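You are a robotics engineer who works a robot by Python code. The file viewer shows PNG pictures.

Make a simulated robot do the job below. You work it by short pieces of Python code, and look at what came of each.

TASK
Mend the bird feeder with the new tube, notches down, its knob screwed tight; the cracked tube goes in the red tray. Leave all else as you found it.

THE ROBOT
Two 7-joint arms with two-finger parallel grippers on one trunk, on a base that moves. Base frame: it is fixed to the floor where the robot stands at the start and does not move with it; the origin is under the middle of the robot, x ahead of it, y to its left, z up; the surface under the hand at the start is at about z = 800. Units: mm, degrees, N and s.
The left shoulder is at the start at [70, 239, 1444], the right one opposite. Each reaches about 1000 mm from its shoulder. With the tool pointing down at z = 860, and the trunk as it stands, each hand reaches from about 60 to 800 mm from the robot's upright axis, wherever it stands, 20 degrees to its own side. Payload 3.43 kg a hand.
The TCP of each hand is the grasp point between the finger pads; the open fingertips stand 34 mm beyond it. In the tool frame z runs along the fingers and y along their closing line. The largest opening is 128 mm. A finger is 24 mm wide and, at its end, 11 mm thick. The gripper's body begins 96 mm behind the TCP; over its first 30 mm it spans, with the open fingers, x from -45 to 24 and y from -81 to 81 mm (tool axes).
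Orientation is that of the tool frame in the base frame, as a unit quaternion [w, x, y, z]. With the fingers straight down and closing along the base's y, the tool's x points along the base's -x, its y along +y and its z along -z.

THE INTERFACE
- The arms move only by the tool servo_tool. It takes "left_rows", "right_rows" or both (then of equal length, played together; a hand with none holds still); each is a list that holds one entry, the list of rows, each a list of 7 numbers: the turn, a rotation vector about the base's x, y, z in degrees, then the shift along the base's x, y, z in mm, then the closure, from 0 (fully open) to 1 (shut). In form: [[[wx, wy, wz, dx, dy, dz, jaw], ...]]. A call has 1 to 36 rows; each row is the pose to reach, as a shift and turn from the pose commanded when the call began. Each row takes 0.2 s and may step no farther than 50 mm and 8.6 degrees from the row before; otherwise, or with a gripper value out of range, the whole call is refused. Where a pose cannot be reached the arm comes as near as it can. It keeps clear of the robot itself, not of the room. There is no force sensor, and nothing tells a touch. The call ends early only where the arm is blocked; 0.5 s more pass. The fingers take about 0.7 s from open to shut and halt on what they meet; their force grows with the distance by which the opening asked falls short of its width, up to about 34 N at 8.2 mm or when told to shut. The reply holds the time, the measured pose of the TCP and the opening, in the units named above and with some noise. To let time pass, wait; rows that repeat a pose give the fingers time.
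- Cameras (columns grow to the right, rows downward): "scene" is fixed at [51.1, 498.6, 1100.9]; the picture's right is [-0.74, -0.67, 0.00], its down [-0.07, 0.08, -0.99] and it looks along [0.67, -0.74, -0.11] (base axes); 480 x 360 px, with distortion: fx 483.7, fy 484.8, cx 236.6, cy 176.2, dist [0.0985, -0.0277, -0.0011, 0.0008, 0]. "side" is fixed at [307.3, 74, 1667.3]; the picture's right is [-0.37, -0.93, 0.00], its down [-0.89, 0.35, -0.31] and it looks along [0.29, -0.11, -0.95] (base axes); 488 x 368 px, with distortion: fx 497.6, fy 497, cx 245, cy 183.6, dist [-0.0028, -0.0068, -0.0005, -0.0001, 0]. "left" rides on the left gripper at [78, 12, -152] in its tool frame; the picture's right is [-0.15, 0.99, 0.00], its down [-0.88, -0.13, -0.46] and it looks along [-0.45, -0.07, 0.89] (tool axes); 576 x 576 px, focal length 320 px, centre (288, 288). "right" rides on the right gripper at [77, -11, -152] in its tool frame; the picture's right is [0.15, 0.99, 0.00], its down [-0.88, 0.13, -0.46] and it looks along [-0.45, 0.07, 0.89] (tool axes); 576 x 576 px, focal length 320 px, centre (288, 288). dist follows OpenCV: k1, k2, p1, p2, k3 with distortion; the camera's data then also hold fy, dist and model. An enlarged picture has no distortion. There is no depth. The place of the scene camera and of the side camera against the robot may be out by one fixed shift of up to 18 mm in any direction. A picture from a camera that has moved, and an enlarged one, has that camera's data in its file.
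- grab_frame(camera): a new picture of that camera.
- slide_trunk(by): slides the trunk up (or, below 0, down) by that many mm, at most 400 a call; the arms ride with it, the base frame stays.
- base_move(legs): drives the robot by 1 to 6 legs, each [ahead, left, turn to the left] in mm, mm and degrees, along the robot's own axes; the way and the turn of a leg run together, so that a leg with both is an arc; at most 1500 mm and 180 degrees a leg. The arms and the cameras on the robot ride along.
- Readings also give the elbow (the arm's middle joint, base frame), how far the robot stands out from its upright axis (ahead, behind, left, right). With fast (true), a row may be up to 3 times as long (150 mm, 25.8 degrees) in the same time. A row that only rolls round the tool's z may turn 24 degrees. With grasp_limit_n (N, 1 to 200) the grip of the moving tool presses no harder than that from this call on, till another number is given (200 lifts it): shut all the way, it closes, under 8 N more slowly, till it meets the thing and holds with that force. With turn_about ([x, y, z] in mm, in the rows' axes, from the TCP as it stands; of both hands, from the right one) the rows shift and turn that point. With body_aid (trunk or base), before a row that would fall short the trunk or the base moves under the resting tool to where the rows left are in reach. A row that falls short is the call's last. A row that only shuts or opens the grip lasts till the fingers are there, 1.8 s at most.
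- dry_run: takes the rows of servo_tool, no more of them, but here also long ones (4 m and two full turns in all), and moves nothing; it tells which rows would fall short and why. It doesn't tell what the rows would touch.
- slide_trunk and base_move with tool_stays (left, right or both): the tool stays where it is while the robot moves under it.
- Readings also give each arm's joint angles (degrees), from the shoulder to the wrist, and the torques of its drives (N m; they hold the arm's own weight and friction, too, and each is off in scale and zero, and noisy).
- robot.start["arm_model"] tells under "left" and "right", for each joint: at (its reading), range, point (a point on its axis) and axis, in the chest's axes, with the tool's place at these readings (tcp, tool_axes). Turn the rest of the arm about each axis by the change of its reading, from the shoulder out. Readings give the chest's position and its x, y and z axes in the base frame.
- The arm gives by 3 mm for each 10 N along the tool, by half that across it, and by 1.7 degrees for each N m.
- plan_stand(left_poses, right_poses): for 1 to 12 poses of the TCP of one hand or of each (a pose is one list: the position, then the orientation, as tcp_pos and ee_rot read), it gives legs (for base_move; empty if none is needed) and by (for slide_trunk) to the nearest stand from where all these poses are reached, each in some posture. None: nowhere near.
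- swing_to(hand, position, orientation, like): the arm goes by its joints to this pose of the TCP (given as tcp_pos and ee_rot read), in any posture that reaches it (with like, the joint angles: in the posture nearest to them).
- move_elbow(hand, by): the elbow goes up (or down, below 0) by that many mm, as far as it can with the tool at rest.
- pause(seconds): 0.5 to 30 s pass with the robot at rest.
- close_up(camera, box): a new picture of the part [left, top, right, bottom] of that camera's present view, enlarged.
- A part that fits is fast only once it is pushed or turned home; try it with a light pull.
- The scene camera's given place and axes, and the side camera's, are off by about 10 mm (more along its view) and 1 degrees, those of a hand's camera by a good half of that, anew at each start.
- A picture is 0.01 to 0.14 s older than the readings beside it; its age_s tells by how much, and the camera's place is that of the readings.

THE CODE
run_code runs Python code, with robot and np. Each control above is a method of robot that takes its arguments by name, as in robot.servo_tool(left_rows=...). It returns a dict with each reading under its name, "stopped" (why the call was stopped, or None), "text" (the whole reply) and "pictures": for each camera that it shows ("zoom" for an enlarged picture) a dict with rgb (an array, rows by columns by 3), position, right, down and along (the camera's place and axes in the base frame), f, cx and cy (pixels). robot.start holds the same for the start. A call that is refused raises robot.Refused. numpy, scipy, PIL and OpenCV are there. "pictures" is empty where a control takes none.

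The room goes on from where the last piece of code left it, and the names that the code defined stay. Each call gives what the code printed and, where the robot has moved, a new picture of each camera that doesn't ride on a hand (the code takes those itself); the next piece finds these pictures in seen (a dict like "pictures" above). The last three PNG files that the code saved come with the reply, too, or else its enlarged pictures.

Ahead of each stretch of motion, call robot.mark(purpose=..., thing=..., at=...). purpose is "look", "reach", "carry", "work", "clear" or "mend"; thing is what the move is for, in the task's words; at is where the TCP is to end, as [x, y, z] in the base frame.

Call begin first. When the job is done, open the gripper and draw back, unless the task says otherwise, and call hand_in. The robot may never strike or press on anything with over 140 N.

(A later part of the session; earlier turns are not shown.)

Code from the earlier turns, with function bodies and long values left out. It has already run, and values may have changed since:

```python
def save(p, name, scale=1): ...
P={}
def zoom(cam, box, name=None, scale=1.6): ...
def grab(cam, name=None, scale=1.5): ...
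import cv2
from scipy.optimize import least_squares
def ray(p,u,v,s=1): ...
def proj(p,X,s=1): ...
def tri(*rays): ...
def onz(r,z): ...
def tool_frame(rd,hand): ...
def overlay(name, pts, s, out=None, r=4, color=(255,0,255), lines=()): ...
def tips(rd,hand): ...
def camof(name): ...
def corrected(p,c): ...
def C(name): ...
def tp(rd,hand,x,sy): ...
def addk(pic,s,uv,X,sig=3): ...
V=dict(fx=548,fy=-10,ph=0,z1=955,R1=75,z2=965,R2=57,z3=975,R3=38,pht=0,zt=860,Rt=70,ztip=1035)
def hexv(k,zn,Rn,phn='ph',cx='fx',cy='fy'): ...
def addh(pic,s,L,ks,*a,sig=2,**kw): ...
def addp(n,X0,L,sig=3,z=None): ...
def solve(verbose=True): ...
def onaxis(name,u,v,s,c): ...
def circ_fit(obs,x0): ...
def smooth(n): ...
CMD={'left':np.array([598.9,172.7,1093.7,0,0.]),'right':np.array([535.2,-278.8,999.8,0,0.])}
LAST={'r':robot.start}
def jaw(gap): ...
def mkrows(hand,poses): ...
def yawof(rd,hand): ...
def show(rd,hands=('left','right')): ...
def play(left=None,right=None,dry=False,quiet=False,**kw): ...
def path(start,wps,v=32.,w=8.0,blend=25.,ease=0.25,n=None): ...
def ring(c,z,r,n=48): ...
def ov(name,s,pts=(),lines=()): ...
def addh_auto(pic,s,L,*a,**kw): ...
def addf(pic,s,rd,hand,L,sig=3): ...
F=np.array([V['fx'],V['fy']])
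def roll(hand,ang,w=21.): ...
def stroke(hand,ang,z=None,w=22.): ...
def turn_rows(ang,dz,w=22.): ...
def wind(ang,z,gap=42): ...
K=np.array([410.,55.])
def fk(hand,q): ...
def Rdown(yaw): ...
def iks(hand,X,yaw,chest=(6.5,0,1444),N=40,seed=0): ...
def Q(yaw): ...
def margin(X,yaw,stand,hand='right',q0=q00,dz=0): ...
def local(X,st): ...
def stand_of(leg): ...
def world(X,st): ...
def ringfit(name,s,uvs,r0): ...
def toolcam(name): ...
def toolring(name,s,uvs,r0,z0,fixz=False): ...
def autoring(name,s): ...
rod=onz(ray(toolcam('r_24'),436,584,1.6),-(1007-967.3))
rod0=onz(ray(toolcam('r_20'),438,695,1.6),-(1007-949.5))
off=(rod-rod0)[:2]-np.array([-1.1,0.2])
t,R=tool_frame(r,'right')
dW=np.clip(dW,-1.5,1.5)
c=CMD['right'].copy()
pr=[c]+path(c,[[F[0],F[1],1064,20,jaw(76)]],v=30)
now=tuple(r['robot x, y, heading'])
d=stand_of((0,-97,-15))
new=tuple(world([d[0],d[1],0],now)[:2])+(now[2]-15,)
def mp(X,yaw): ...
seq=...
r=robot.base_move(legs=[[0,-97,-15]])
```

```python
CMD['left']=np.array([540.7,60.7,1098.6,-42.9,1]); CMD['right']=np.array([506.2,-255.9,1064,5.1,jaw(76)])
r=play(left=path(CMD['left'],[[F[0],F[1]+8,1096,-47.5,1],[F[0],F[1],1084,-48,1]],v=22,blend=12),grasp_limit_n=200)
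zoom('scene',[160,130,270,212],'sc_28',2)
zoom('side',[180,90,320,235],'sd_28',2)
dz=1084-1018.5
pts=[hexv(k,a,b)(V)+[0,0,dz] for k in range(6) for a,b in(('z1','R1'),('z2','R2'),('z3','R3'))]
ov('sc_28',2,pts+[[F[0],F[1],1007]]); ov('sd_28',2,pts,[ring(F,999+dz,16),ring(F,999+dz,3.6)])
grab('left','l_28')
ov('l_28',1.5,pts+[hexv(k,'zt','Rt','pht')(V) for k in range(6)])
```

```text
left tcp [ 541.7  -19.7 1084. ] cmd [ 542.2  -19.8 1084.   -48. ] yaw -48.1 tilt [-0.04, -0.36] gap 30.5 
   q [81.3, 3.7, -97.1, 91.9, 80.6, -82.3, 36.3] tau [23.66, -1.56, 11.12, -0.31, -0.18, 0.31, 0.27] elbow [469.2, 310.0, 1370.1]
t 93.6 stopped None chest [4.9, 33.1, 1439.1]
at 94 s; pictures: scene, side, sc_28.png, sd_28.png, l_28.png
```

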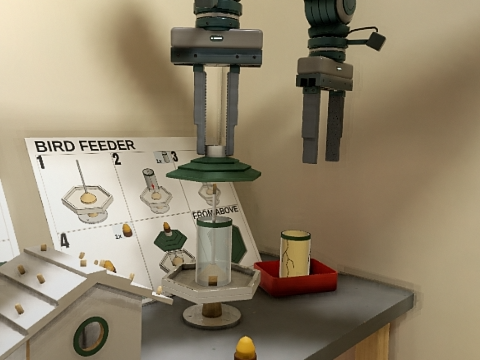

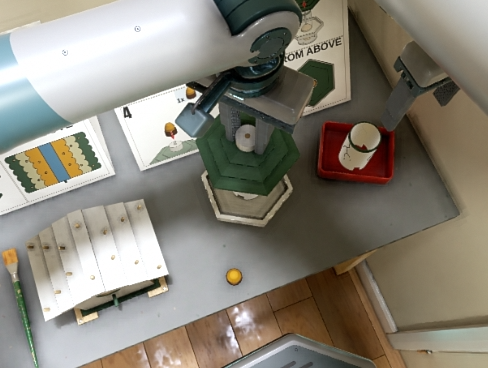

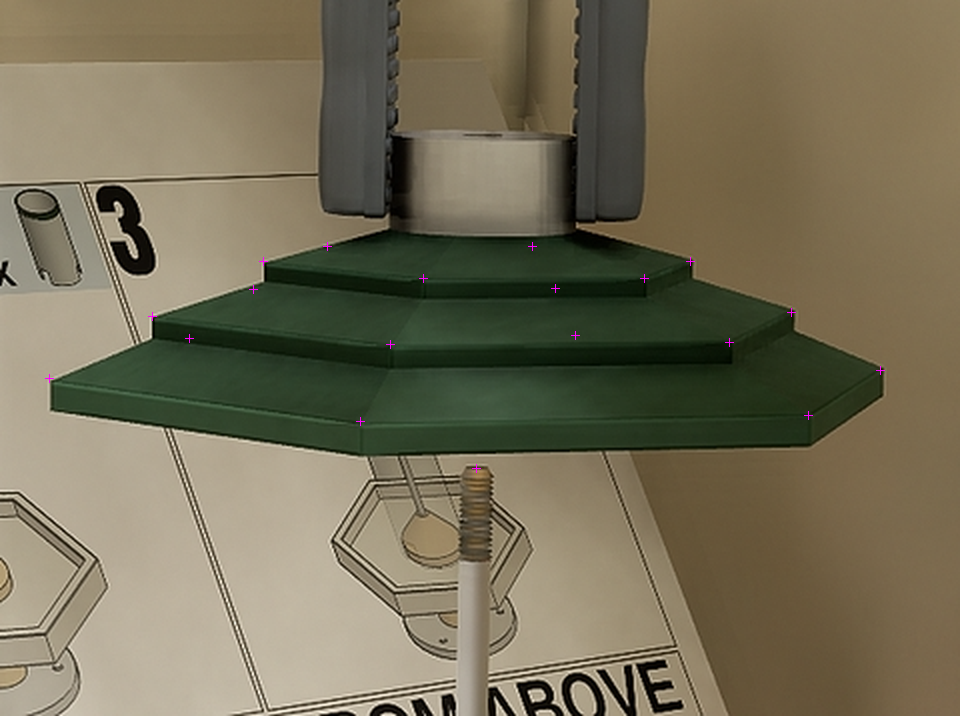

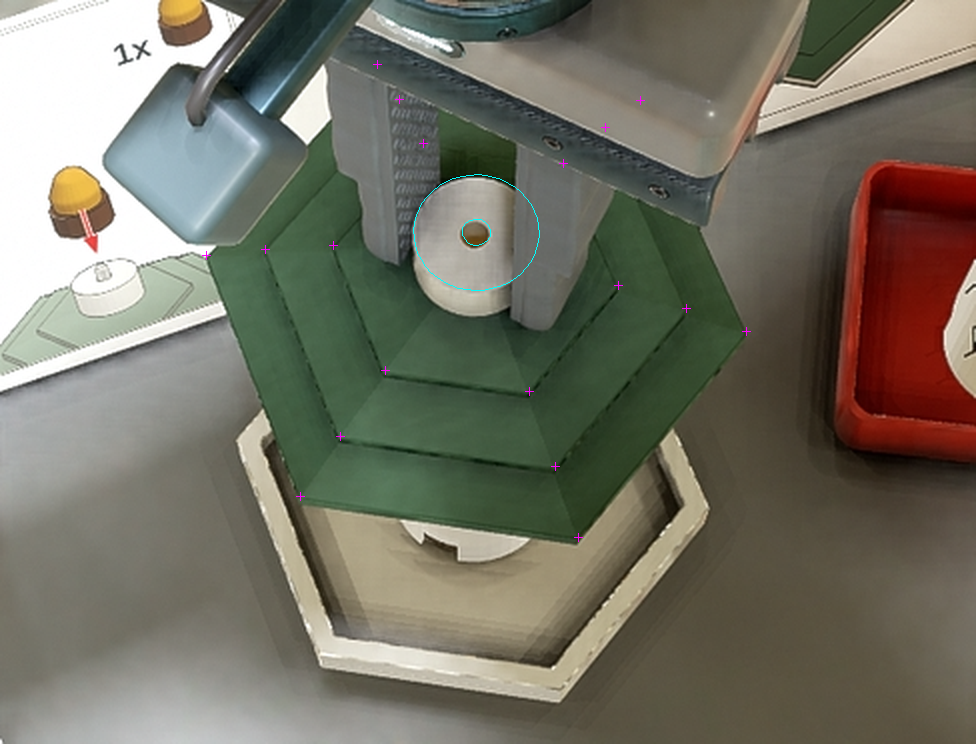

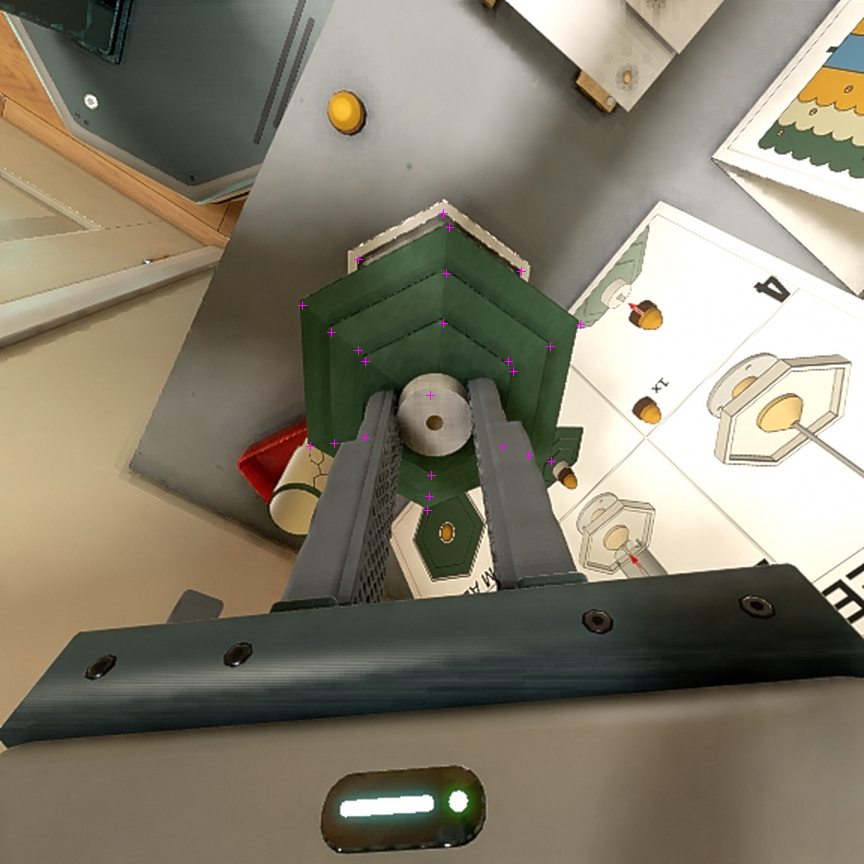

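```python
xy=F+[0.4,0.1]
r=play(left=[np.array([xy[0],xy[1],z,-48,1]) for z in (1080,1076,1072,1067)])
zoom('left',[208,200,388,380],'l_29',1.6)
a=np.asarray(P['l_29']['rgb']).astype(float)[200:330,200:330].mean(2); b=np.asarray(P['l_27']['rgb']).astype(float)[200:330,200:330].mean(2)
sh=cv2.phaseCorrelate(a,b); print(sh)
ok=r['left_tcp_pos'][2]<1069.5 and r['left_joint torques'][0]>21 and np.hypot(*sh[0])<2
print('ok',ok)
if ok:
    r=play(left=[np.array([xy[0],xy[1],z,-48,1]) for z in (1058,1046,1034,1026,1021,1018.5,1017.5)])
zoom('scene',[165,155,265,230],'sc_30',2)
zoom('left',[208,200,388,380],'l_30',1.6)
```

```text
left tcp [ 542.5  -20.3 1067.8] cmd [ 542.6  -19.7 1067.   -48. ] yaw -48.1 tilt [0.12, -0.3] gap 30.5 
   q [79.9, 3.5, -97.8, 90.9, 79.3, -81.4, 35.8] tau [23.25, -2.39, 10.79, -0.34, -0.32, 0.36, 0.25] elbow [470.4, 308.8, 1359.5]
t 95.0 stopped None chest [4.9, 32.9, 1439.1]
((0.6013674122355184, 0.5966507194477657), 0.965526158354162)
ok True
left tcp [ 542.   -20.3 1019.2] cmd [ 542.6  -19.7 1017.5  -48. ] yaw -48.1 tilt [0.12, -0.3] gap 30.5 
   q [76.7, 2.7, -100.9, 87.8, 76.4, -77.8, 34.7] tau [22.61, -2.55, 9.47, 0.24, -0.32, 0.3, 0.32] elbow [461.5, 303.3, 1334.1]
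t 96.8 stopped None chest [4.6, 33.2, 1438.5]
at 97 s; pictures: scene, side, l_29.png, sc_30.png, l_30.png
```

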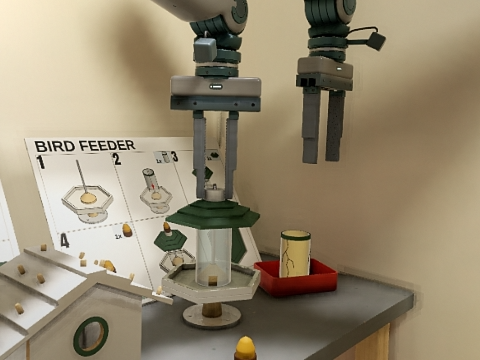

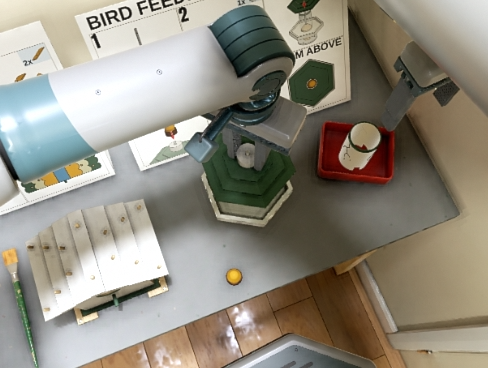

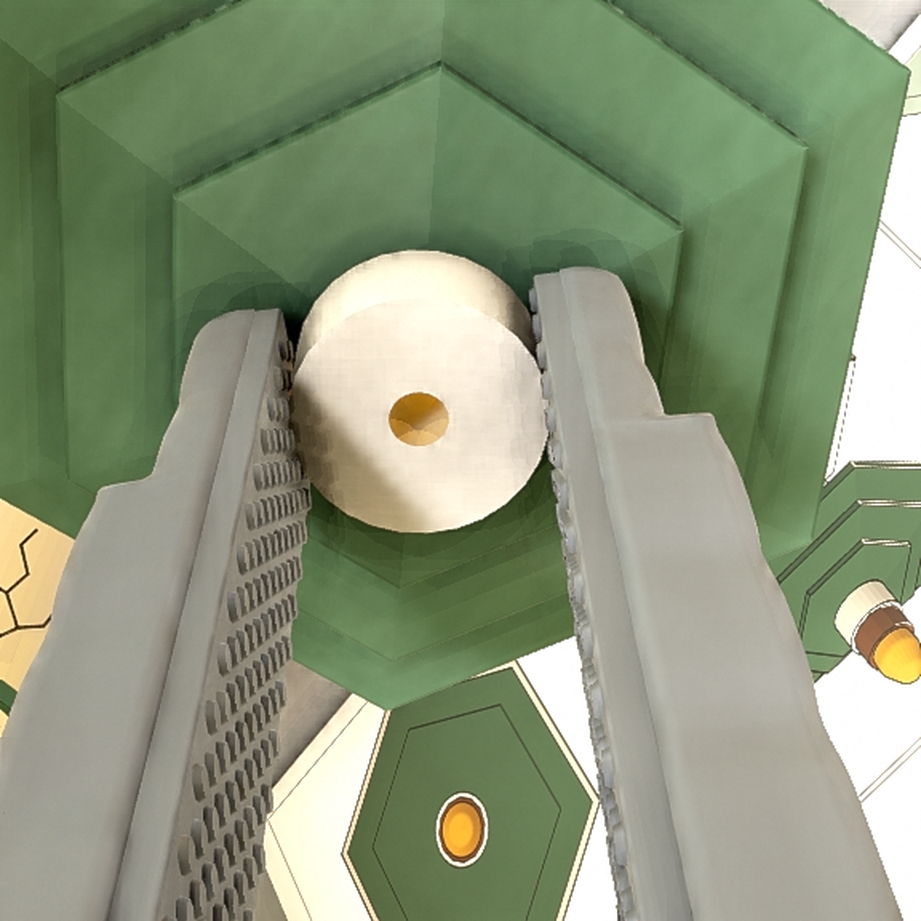

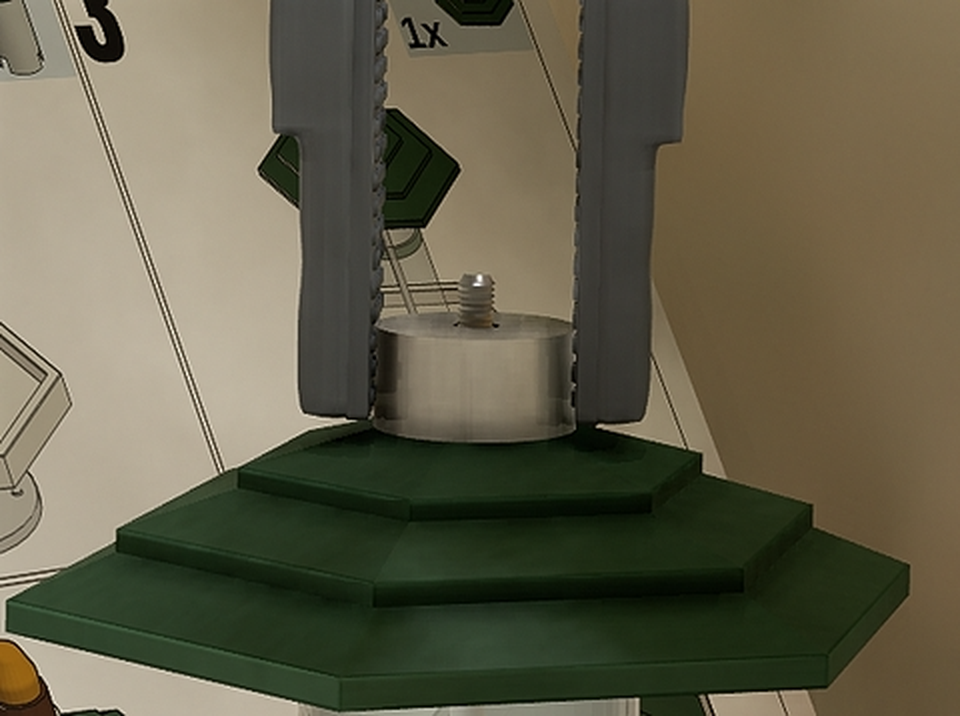

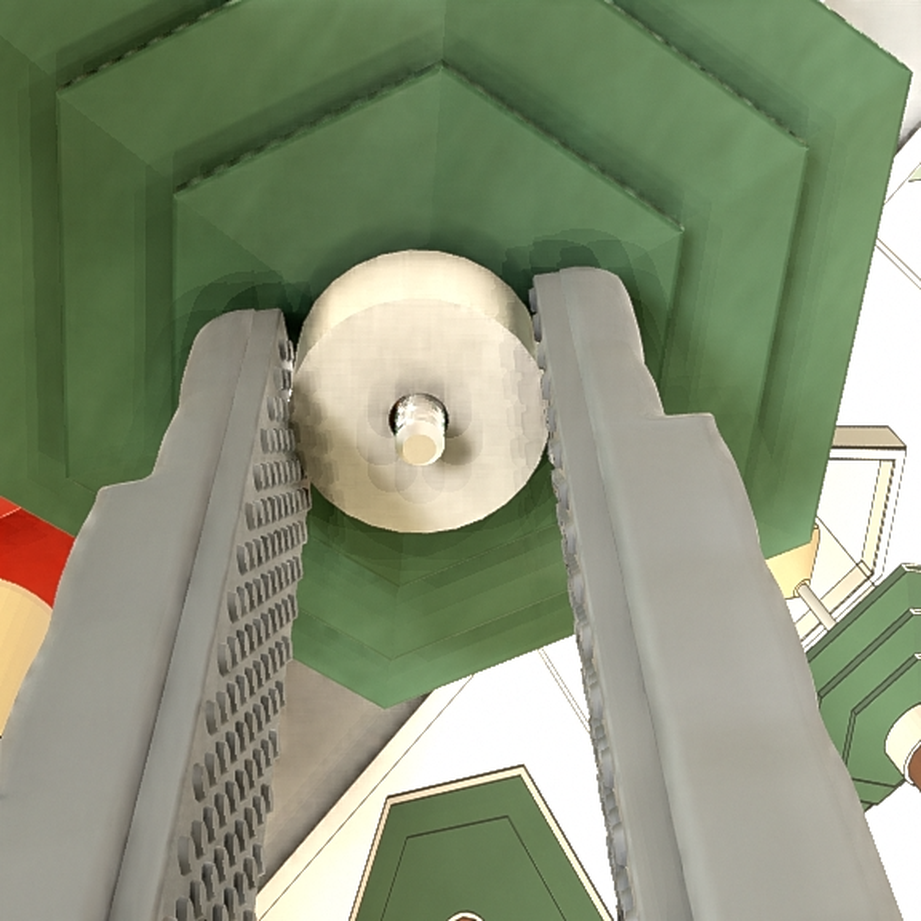

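```python
robot.mark(purpose='clear',thing='roof',at=[float(F[0]),float(F[1]),1060])
c=CMD['left'].copy(); c[2]=1018.5; c[4]=jaw(48)
r=play(left=[c,c+[0,0,10,0,0],c+[0,0,32,0,0]],quiet=True)
robot.mark(purpose='reach',thing='knob',at=[410,55,838])
pl=path(CMD['left'],[[F[0]-10,F[1]+6,1068,-47,jaw(48)],[K[0],K[1],1055,-36,jaw(48)],[K[0],K[1],874.6,-30,jaw(48)]],v=32,blend=40)
print(np.array(pl))
r=play(left=pl)
zoom('left',[208,170,388,350],'l_31',1.6)
zoom('scene',[165,155,265,230],'sc_31',2)
```

```text
[[ 535.3  -15.5 1061.9  -47.3    0.6]
 [ 514.7   -3.9 1065.5  -45.4    0.6]
 [ 489.9   10.  1063.5  -43.2    0.6]
 [ 465.2   23.9 1060.9  -41.     0.6]
 [ 440.6   37.8 1058.   -38.7    0.6]
 [ 418.7   50.1 1045.8  -36.5    0.6]
 [ 410.2   54.9 1019.7  -34.8    0.6]
 [ 410.    55.   991.3  -33.9    0.6]
 [ 410.    55.   962.8  -32.9    0.6]
 [ 410.    55.   934.4  -32.     0.6]
 [ 410.    55.   905.9  -31.     0.6]
 [ 410.    55.   884.6  -30.3    0.6]
 [ 410.    55.   874.6  -30.     0.6]]
left tcp [408.5  55.8 876.8] cmd [410.   55.  874.6 -30. ] yaw -30.3 tilt [0.19, -0.17] gap 48.5 
   q [62.2, 12.4, -110.9, 103.2, 55.4, -72.8, 66.0] tau [18.65, -1.33, 8.47, 2.3, -0.25, 0.38, 0.37] elbow [409.7, 374.4, 1229.6]
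t 101.5 stopped None chest [3.8, 33.6, 1440.0]
at 101 s; pictures: scene, side, l_31.png, sc_31.png
```

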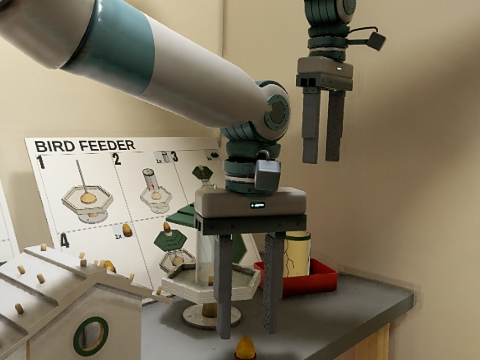

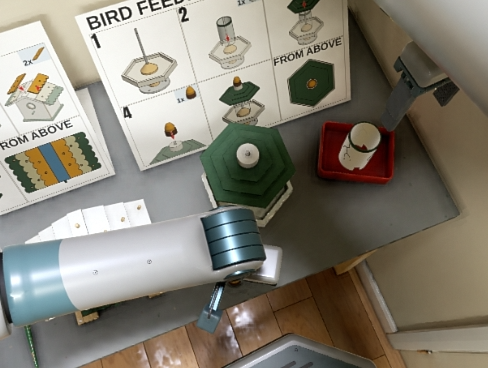

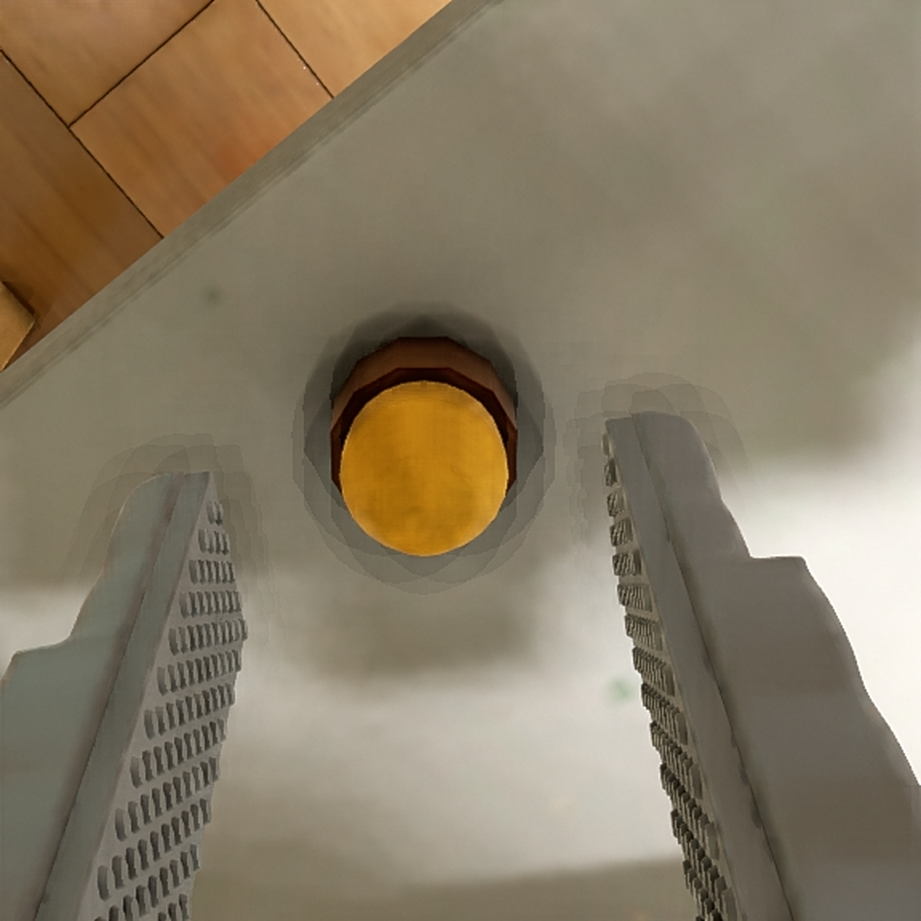

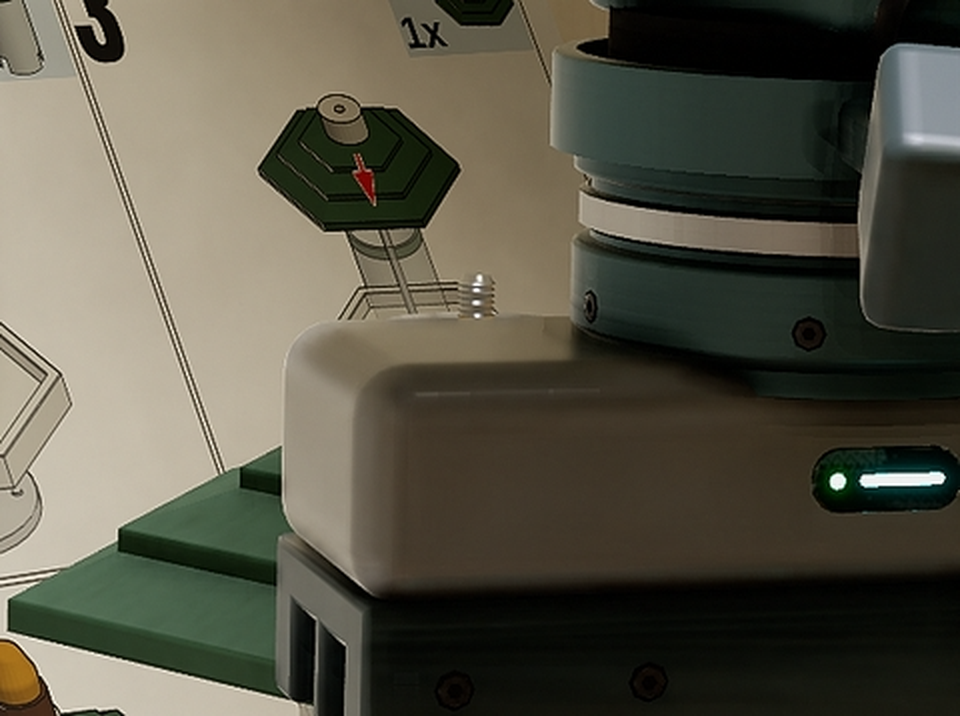

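```python
def knob_fit(name,z0):
    # fit the knob's yellow silhouette (a body of revolution) in the tool frame
    p=toolcam(name); rgb=np.asarray(p['rgb']).astype(np.uint8); hsv=cv2.cvtColor(rgb,cv2.COLOR_RGB2HSV)
    m=((hsv[...,0]>=14)&(hsv[...,0]<=30)&(hsv[...,1]>170)&(hsv[...,2]>85)).astype(np.uint8)
    n,lab,stt,cen=cv2.connectedComponentsWithStats(m); k=1+np.argmax(stt[1:,4]); m=(lab==k).astype(np.uint8)
    cn=max(cv2.findContours(m,cv2.RETR_EXTERNAL,cv2.CHAIN_APPROX_NONE)[0],key=len)[:,0,:].astype(float)
    hull=cv2.convexHull(cn.astype(np.float32))[:,0,:]
    return hull[:,0].min(),hull[:,0].max(),hull[:,1].min(),hull[:,1].max()
def knob_tool(name,l,r_,top,s=1.6):
    p=toolcam(name); best=None
    def f(x):
        uv=proj(p,np.array(ring(x[:2],x[2],11.9,180)),s); return [uv[:,0].min()-l,uv[:,0].max()-r_,uv[:,1].min()-top]
    return least_squares(f,[0,0,20.]).x
print(knob_tool('l_31',340,509,381),knob_tool('l_12',331,500,378),knob_tool('l_4',323,521,329),knob_tool('l_2',322,521,324))
print('rod in tool when the roof was seated', onz(ray(toolcam('l_30'),420,449,1.6),1019.2-1007), 'fingers',[onz(ray(toolcam('l_31'),*uv,1.6),34) for uv in[(209,473),(606,421)]])
```

```text
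[ 0.6  1.5 55.2] [ 1.2  0.3 55.4] [ 1.4  1.2 17.7] [ 2.3  1.3 17. ]
rod in tool when the roof was seated [ 0.4  0.8 12.2] fingers [array([ 11.4, -24.8,  34. ]), array([11.5, 25.9, 34. ])]
at 101 s; pictures: none, as the robot has not moved
```

```python
k=K+[0.65,0.3]
pl=[np.array([k[0],k[1],z,-30,jaw(g)]) for z,g in((864,46),(849,43),(840,41),(836.8,39))]
g=pl[-1].copy(); g[4]=1
r=play(left=pl+[g])
zoom('left',[208,200,388,380],'l_32',1.6)
if 25<r['left_finger_gap']<29:
    robot.mark(purpose='carry',thing='knob',at=[float(F[0]),float(F[1]),1041])
    pl=[g+[0,0,8,0,0]]
    pl+=path(pl[0],[[k[0],k[1],900,-28,1],[k[0],k[1],1050,8,1],[xy[0],xy[1],1078,74,1],[xy[0],xy[1],1050,78,1]],v=30,w=7.5,blend=40)
    print(np.array(pl))
    d=play(left=pl,dry=True)
```

```text
left tcp [410.1  54.5 838.6] cmd [410.6  55.3 836.8 -30. ] yaw -30.4 tilt [-0.17, -0.19] gap 26.5 
   q [59.0, 11.6, -111.7, 97.6, 53.7, -69.9, 63.4] tau [18.93, -2.85, 8.34, 2.1, -0.15, 0.24, 0.34] elbow [399.8, 365.5, 1213.1]
t 103.1 stopped None chest [3.9, 33.4, 1440.0]
[[ 410.6   55.3  844.8  -30.     1. ]
 [ 410.6   55.3  858.9  -29.5    1. ]
 [ 410.6   55.3  882.7  -28.4    1. ]
 [ 410.6   55.3  910.9  -24.6    1. ]
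 [ 410.6   55.3  939.   -18.6    1. ]
 [ 410.6   55.3  967.1  -11.9    1. ]
 [ 410.6   55.3  995.2   -5.2    1. ]
 [ 411.6   54.8 1022.1    1.7    1. ]
 [ 417.8   51.2 1039.7    8.8    1. ]
 [ 427.9   45.5 1050.2   15.8    1. ]
 [ 440.4   38.4 1056.1   22.8    1. ]
 [ 454.3   30.5 1059.3   29.8    1. ]
 [ 468.4   22.5 1062.2   36.9    1. ]
 [ 482.4   14.5 1065.2   43.9    1. ]
 [ 496.5    6.5 1068.2   50.9    1. ]
 [ 510.5   -1.5 1071.2   57.9    1. ]
 [ 524.3   -9.3 1073.2   65.     1. ]
 [ 537.3  -16.7 1072.2   72.     1. ]
 [ 542.6  -19.7 1059.8   76.6    1. ]
 [ 542.6  -19.7 1050.    78.     1. ]]
dry: every row is in reach
at 103 s; pictures: scene, side, l_32.png
```

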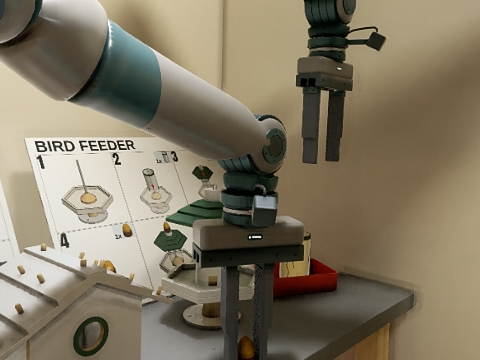

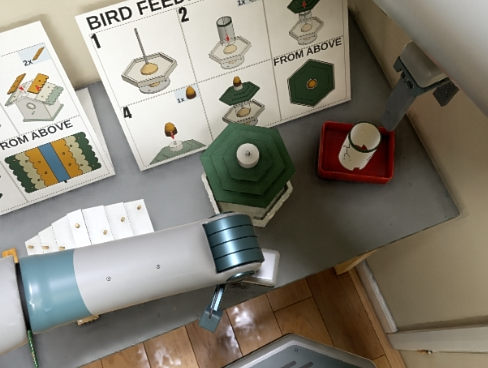

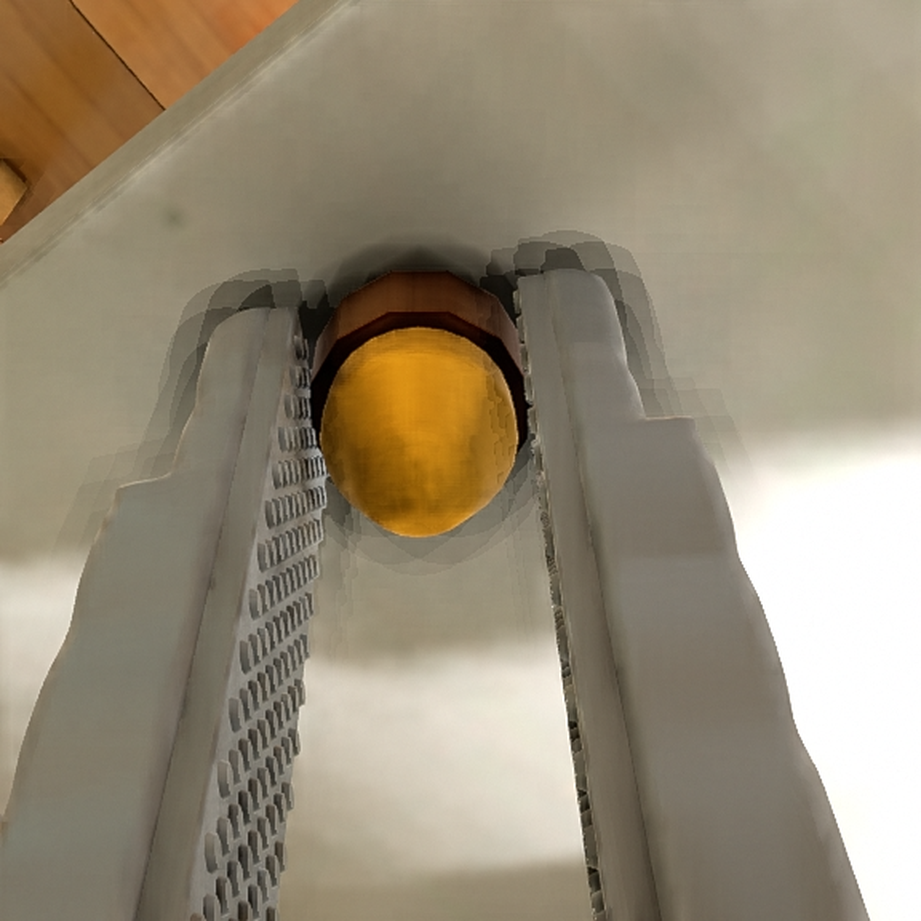

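```python
r=play(left=pl)
zoom('scene',[180,155,250,207],'sc_33',2)
zoom('left',[208,200,388,380],'l_33',1.6)
zoom('side',[200,110,300,200],'sd_33',2)
```

```text
left tcp [ 541.7  -19.3 1050.3] cmd [ 542.6  -19.7 1050.    78. ] yaw 77.6 tilt [0.04, 0.32] gap 26.5 
   q [67.7, 3.2, -84.5, 89.4, 67.3, -94.0, 157.0] tau [22.42, -3.06, 9.81, 1.67, -0.15, 0.28, 0.29] elbow [446.0, 303.6, 1279.9]
t 108.1 stopped None chest [4.6, 33.7, 1439.5]
at 108 s; pictures: scene, side, sc_33.png, l_33.png, sd_33.png
```

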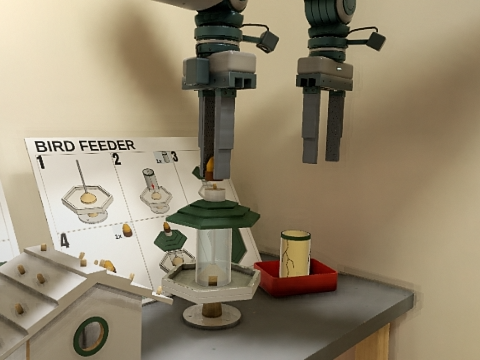

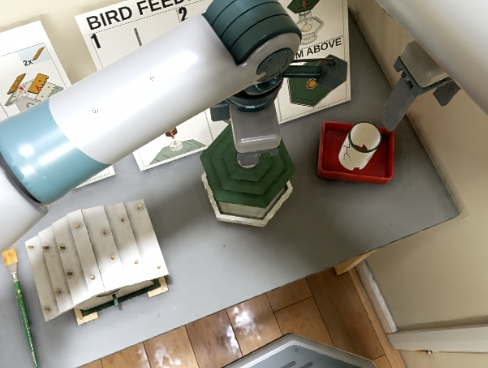

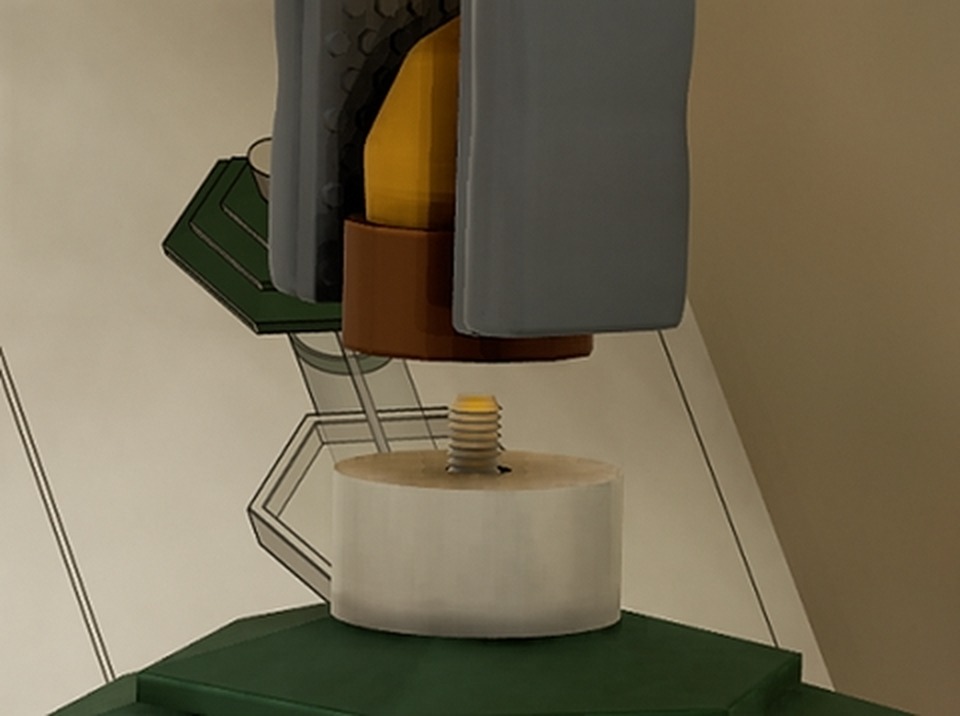

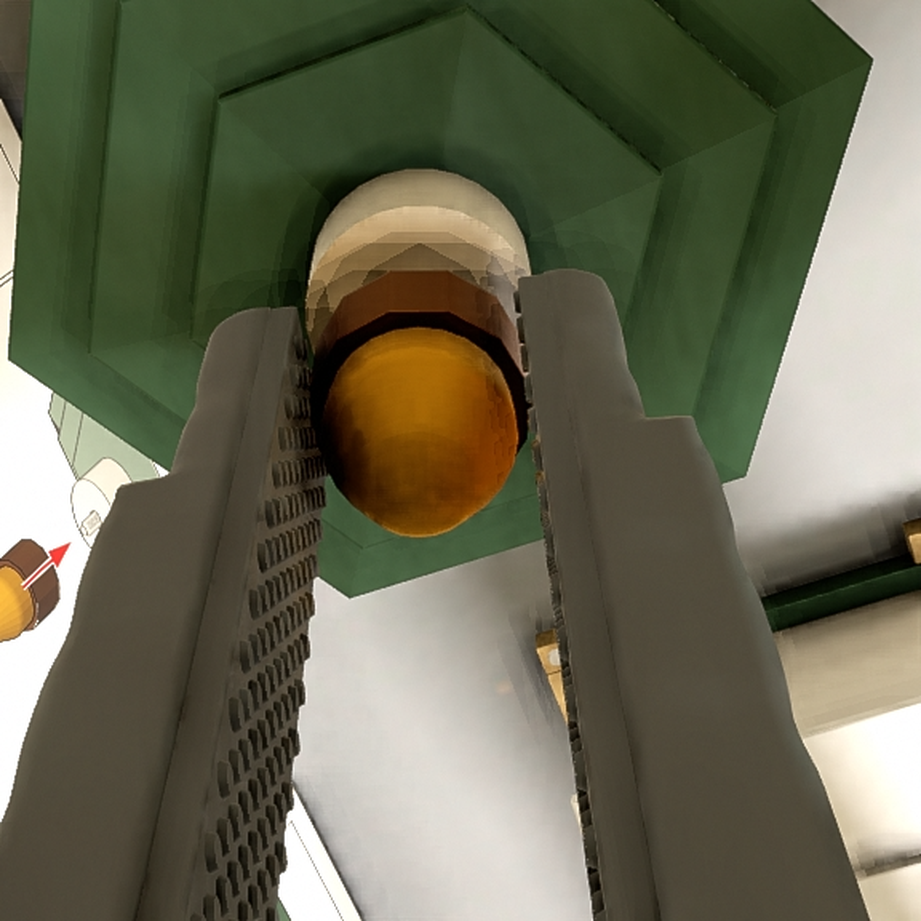

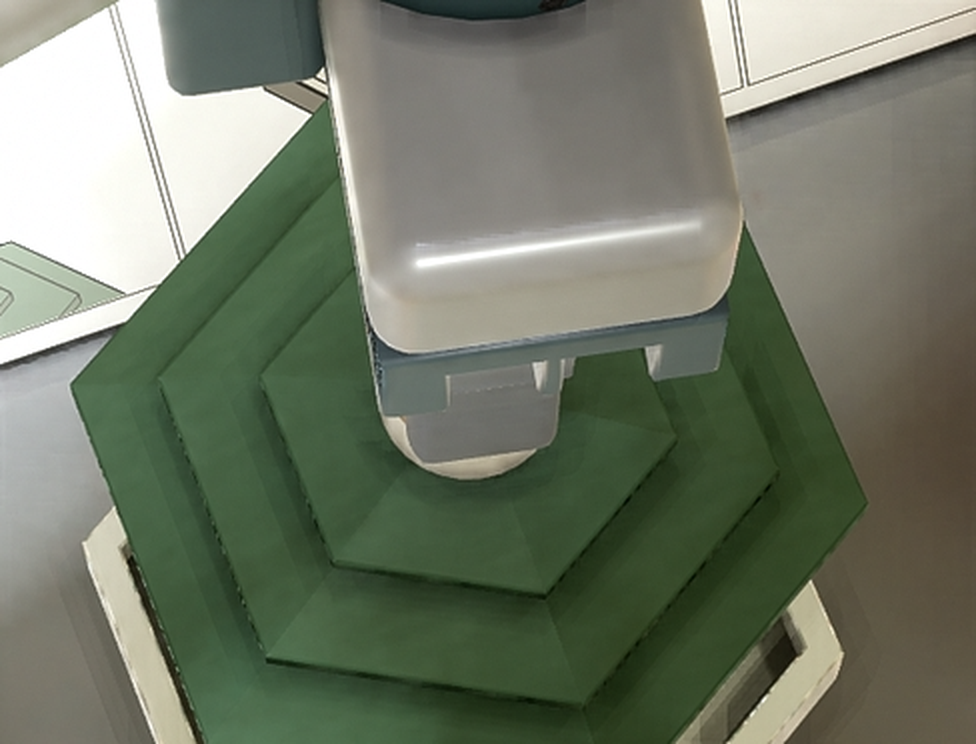

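```python
def hexfit(name,L,z0):
    p=toolcam(name)
    def model(x,k,tier):
        z,Rr=V['z'+tier],V['R'+tier]; a=np.radians(x[3]+60*k)
        return np.array([x[0]+Rr*np.cos(a),x[1]+Rr*np.sin(a),x[2]+(999-z)])
    best=None
    for ph in range(0,60,10):
        x0=np.array([0,0,z0,ph],float)
        ks=[int(np.argmin([np.linalg.norm(proj(p,model(x0,k,t),1.6)-uv) for k in range(6)])) for uv,t in L]
        s=least_squares(lambda x:np.concatenate([proj(p,model(x,k,t),1.6)-uv for (uv,t),k in zip(L,ks)]),x0)
        if best is None or s.cost<best.cost: best=s
    return best.x,np.abs(best.fun).max()
h33=hexfit('l_33',[((218,98),'3'),((467,8),'3'),((661,175),'3'),((872,62),'1'),((746,477),'1'),((352,597),'1'),((776,113),'2'),((91,352),'2')],51)
h4=hexfit('l_4',[((213,135),'3'),((472,43),'3'),((674,217),'3'),((890,97),'1'),((754,527),'1'),((345,650),'1'),((792,153),'2'),((76,400),'2')],39)
np.set_printoptions(precision=2)
print(h33,h4,knob_tool('l_33',323,520,327))
t,R=tool_frame(r,'left'); print('roof shift in world', R[:2,:2]@(h33[0][:2]-h4[0][:2]))
def roofworld(name,s,L):
    return [onz(ray(C(name),*uv,s),V['z'+t])[:2] for uv,t in L]
a=roofworld('sd_33',2,[((73,385),'1'),((867,502),'1'),((261,378),'3'),((676,438),'3'),((160,381),'2'),((778,472),'2')])
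b=roofworld('sd_f',2,[((174,260),'1'),((771,345),'1'),((314,251),'3'),((628,297),'3'),((239,254),'2'),((704,322),'2')])
print('roof now',np.mean(a,0),'at first',np.mean(b,0))
```

```text
(array([ 1.26,  1.04, 51.7 , 17.83]), np.float64(3.07133731036906)) (array([-0.66,  0.74, 38.49, 18.13]), np.float64(3.5387059006598633)) [ 1.23  1.14 18.69]
roof shift in world [-0.7  -1.81]
roof now [541.73 -20.4 ] at first [541.98 -19.86]
at 108 s; pictures: none, as the robot has not moved
```

```python
np.set_printoptions(precision=1)
xy2=xy+[-0.35,-1.0]
r=play(left=[np.array([xy2[0],xy2[1],z,78,1]) for z in (1047.5,1045,1042.5,1040.5,1039.2)])
zoom('scene',[180,155,250,207],'sc_34',2)
zoom('left',[208,200,388,380],'l_34',1.6)
```

```text
left tcp [ 541.1  -20.7 1040.5] cmd [ 542.3  -20.7 1039.2   78. ] yaw 77.5 tilt [0.04, 0.32] gap 26.5 
   q [67.0, 3.0, -84.9, 88.8, 66.5, -93.4, 156.6] tau [22.03, -3.16, 9.82, 1.19, -0.19, 0.46, 0.2] elbow [443.6, 300.7, 1274.3]
t 109.3 stopped None chest [4.4, 33.7, 1439.5]
at 109 s; pictures: scene, side, sc_34.png, l_34.png
```

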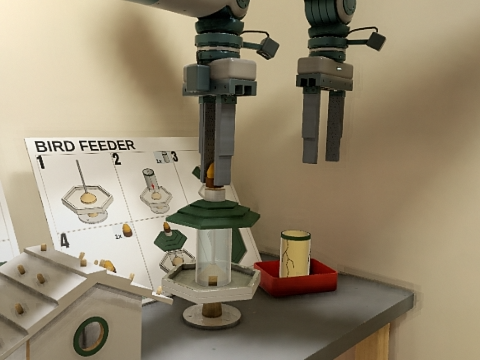

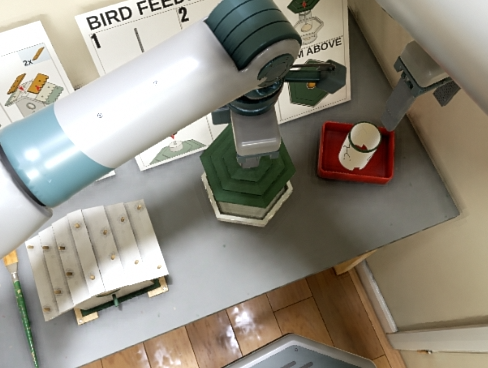

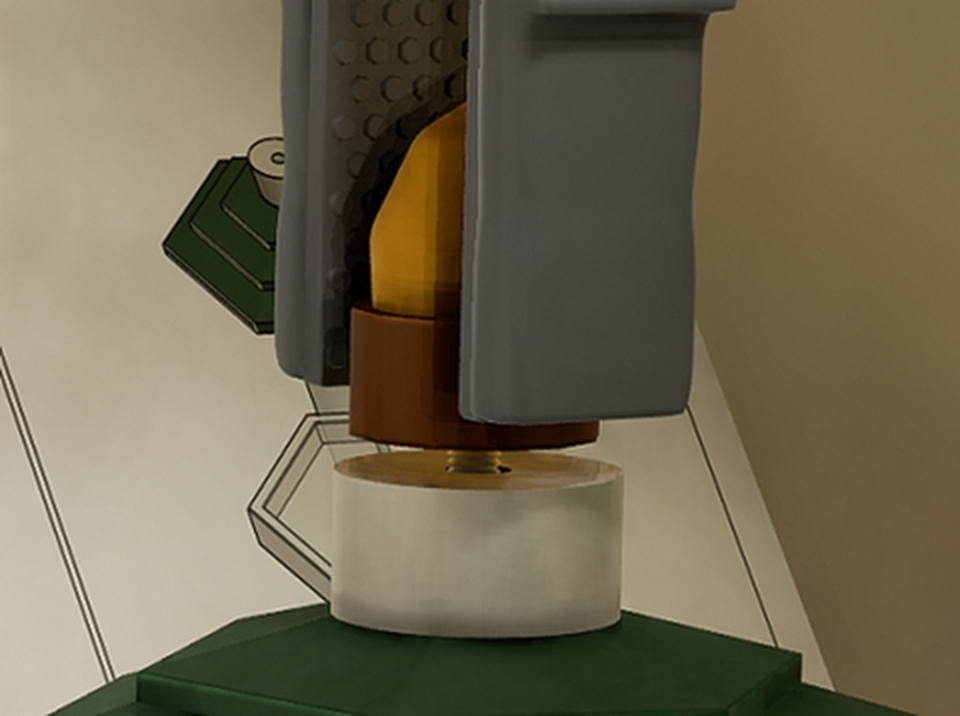

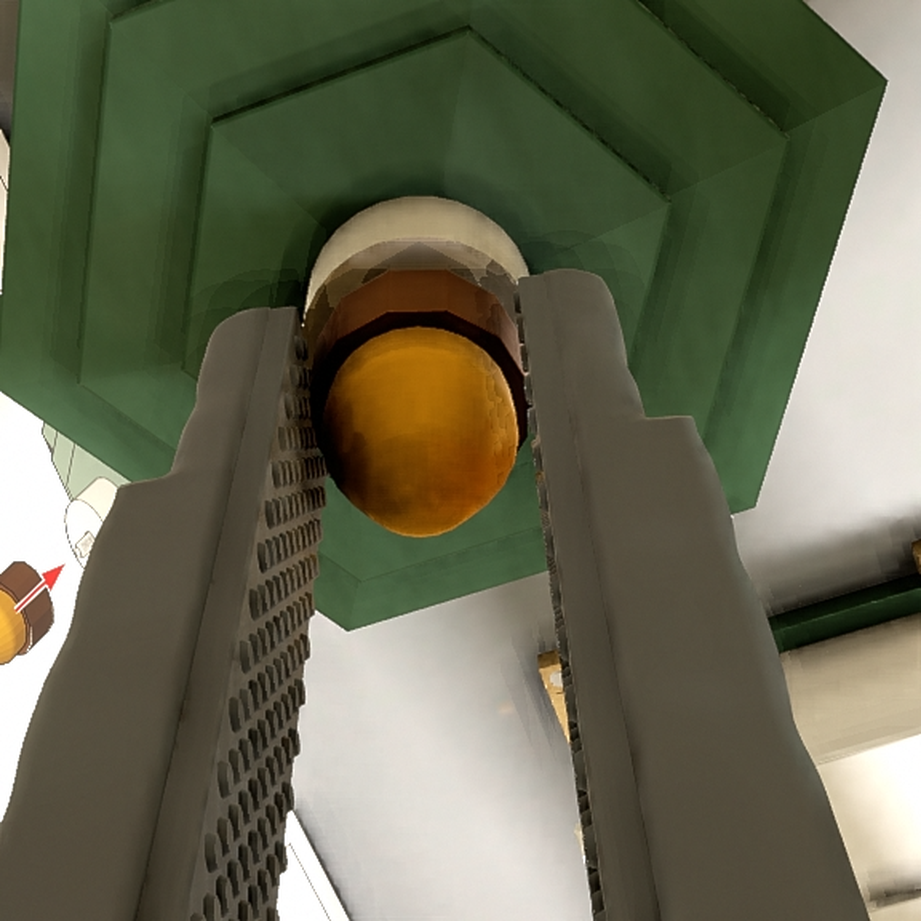

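```python
robot.mark(purpose='work',thing='knob',at=[float(F[0]),float(F[1]),1036])
ps=turn_rows(-330,-1.5)[1:]
play(left=ps,dry=True)
r=play(left=ps)
zoom('scene',[180,155,250,207],'sc_35',2)
def band_y(name):
    # height of the knob in the scene picture: upper edge of the brown band at its left side
    a=np.asarray(P[name]['rgb']).astype(float); return a
zoom('left',[208,200,388,380],'l_35',1.6)
```

```text
dry: every row is in reach
left tcp [ 542.4  -19.5 1039.9] cmd [ 542.3  -20.7 1037.7 -252. ] yaw 107.6 tilt [0.07, 0.09] gap 26.1 
   q [83.9, 1.3, -107.6, 88.7, 83.7, -72.4, -168.0] tau [21.1, -2.02, 8.03, -0.15, 0.14, 0.48, 0.3] elbow [470.4, 292.9, 1383.8]
t 113.1 stopped None chest [4.1, 33.9, 1439.6]
at 113 s; pictures: scene, side, sc_35.png, l_35.png
```

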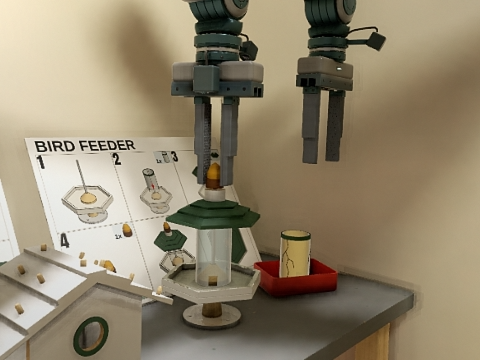

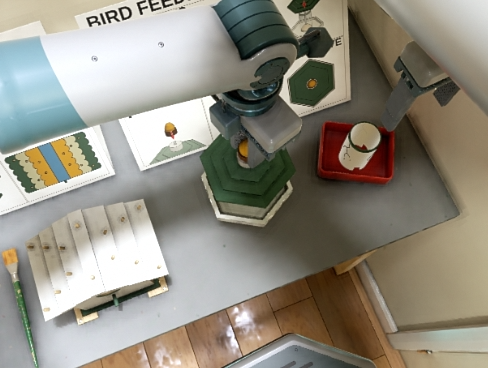

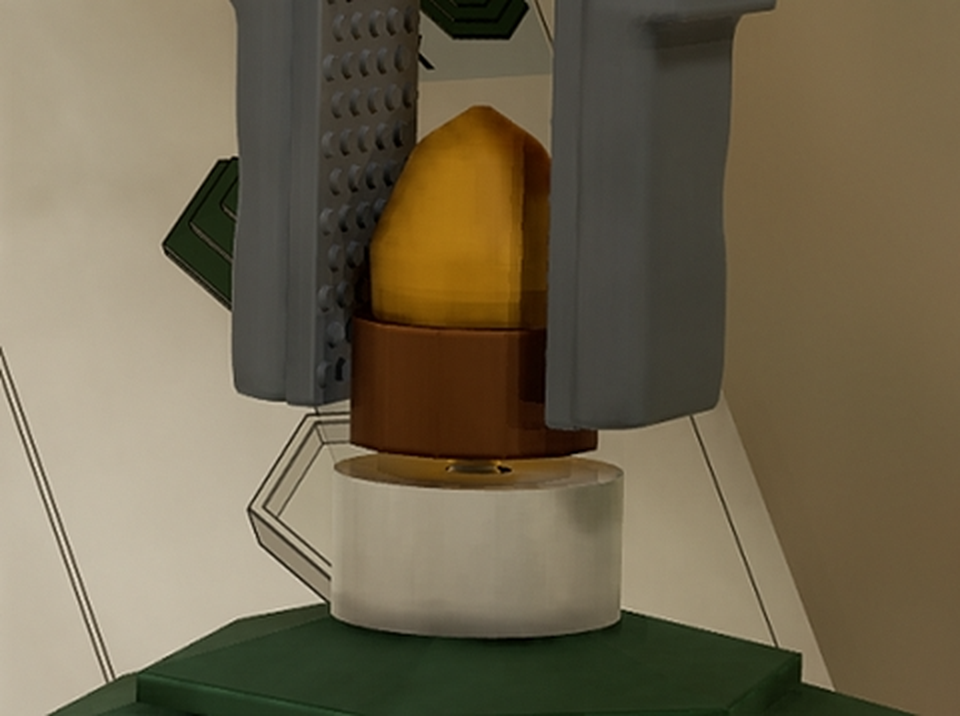

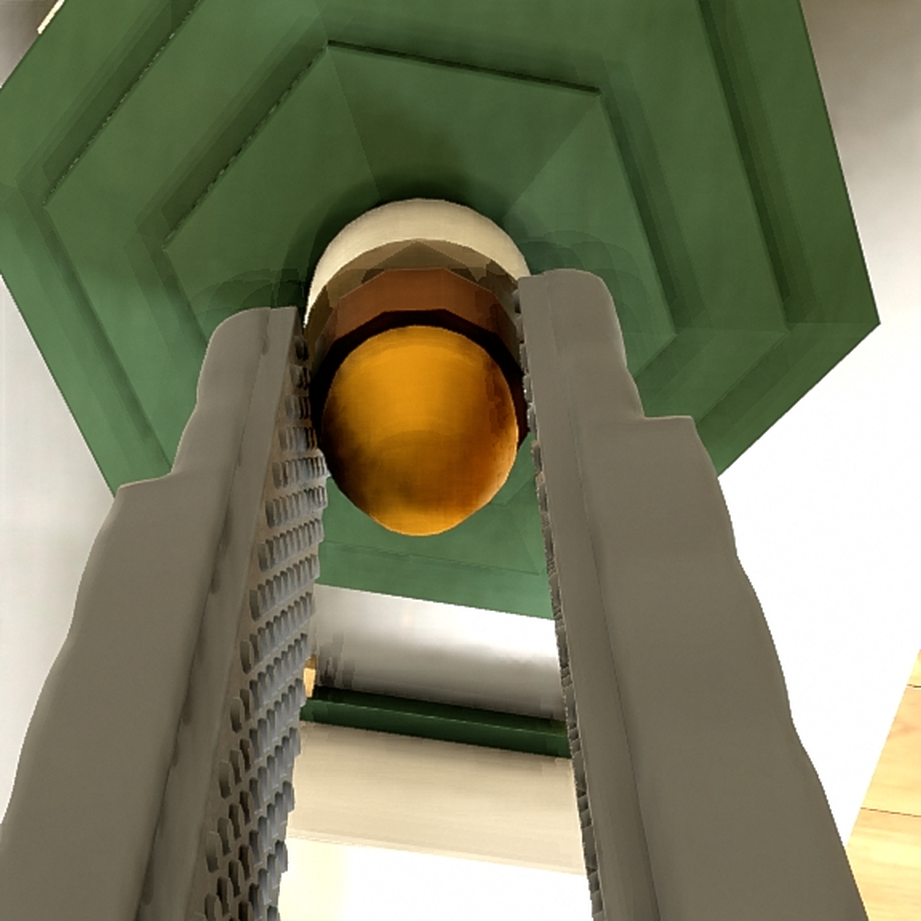

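```python
def wind2(ang,z,xy_,gap=42):
    c=CMD['left'].copy(); c[4]=jaw(gap)
    p2=c.copy()
    sv=CMD['left'].copy(); CMD['left']=p2.copy(); back=roll('left',ang,22); CMD['left']=sv
    for p in back:
        u=(p[3]-c[3])/ang; p[2]+=(z-c[2])*u; p[:2]+=(np.array(xy_)-c[:2])*u
    return [p2]+back
xy3=F+[0.2,-0.6]
r=play(left=wind2(330,1038.2,xy3),quiet=True)
r=play(left=turn_rows(-330,-1.2))
zoom('scene',[180,155,250,207],'sc_36',2)
r=play(left=wind2(330,1037.2,xy3),quiet=True)
r=play(left=turn_rows(-330,-1.2))
zoom('scene',[180,155,250,207],'sc_37',2)
zoom('left',[208,200,388,380],'l_37',1.6)
```

```text
left tcp [ 542.8  -19.6 1037.6] cmd [ 542.4  -20.4 1037.  -252. ] yaw 107.7 tilt [-0.09, 0.07] gap 26.2 
   q [84.0, 1.3, -107.8, 88.6, 84.0, -72.2, -168.2] tau [24.21, 0.14, 10.51, -1.16, -0.85, 0.36, 0.37] elbow [472.0, 292.5, 1382.9]
t 121.9 stopped None chest [3.2, 32.9, 1438.8]
left tcp [ 541.3  -21.7 1036.9] cmd [ 542.4  -20.4 1036.  -252. ] yaw 107.7 tilt [-0.07, -0.09] gap 26.3 
   q [83.5, 1.3, -107.8, 88.6, 83.4, -71.9, -167.9] tau [23.31, -1.43, 11.06, -0.27, -0.1, 0.52, 0.33] elbow [473.8, 295.7, 1380.3]
t 130.4 stopped None chest [4.3, 33.7, 1441.6]
at 130 s; pictures: scene, side, sc_36.png, sc_37.png, l_37.png
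```

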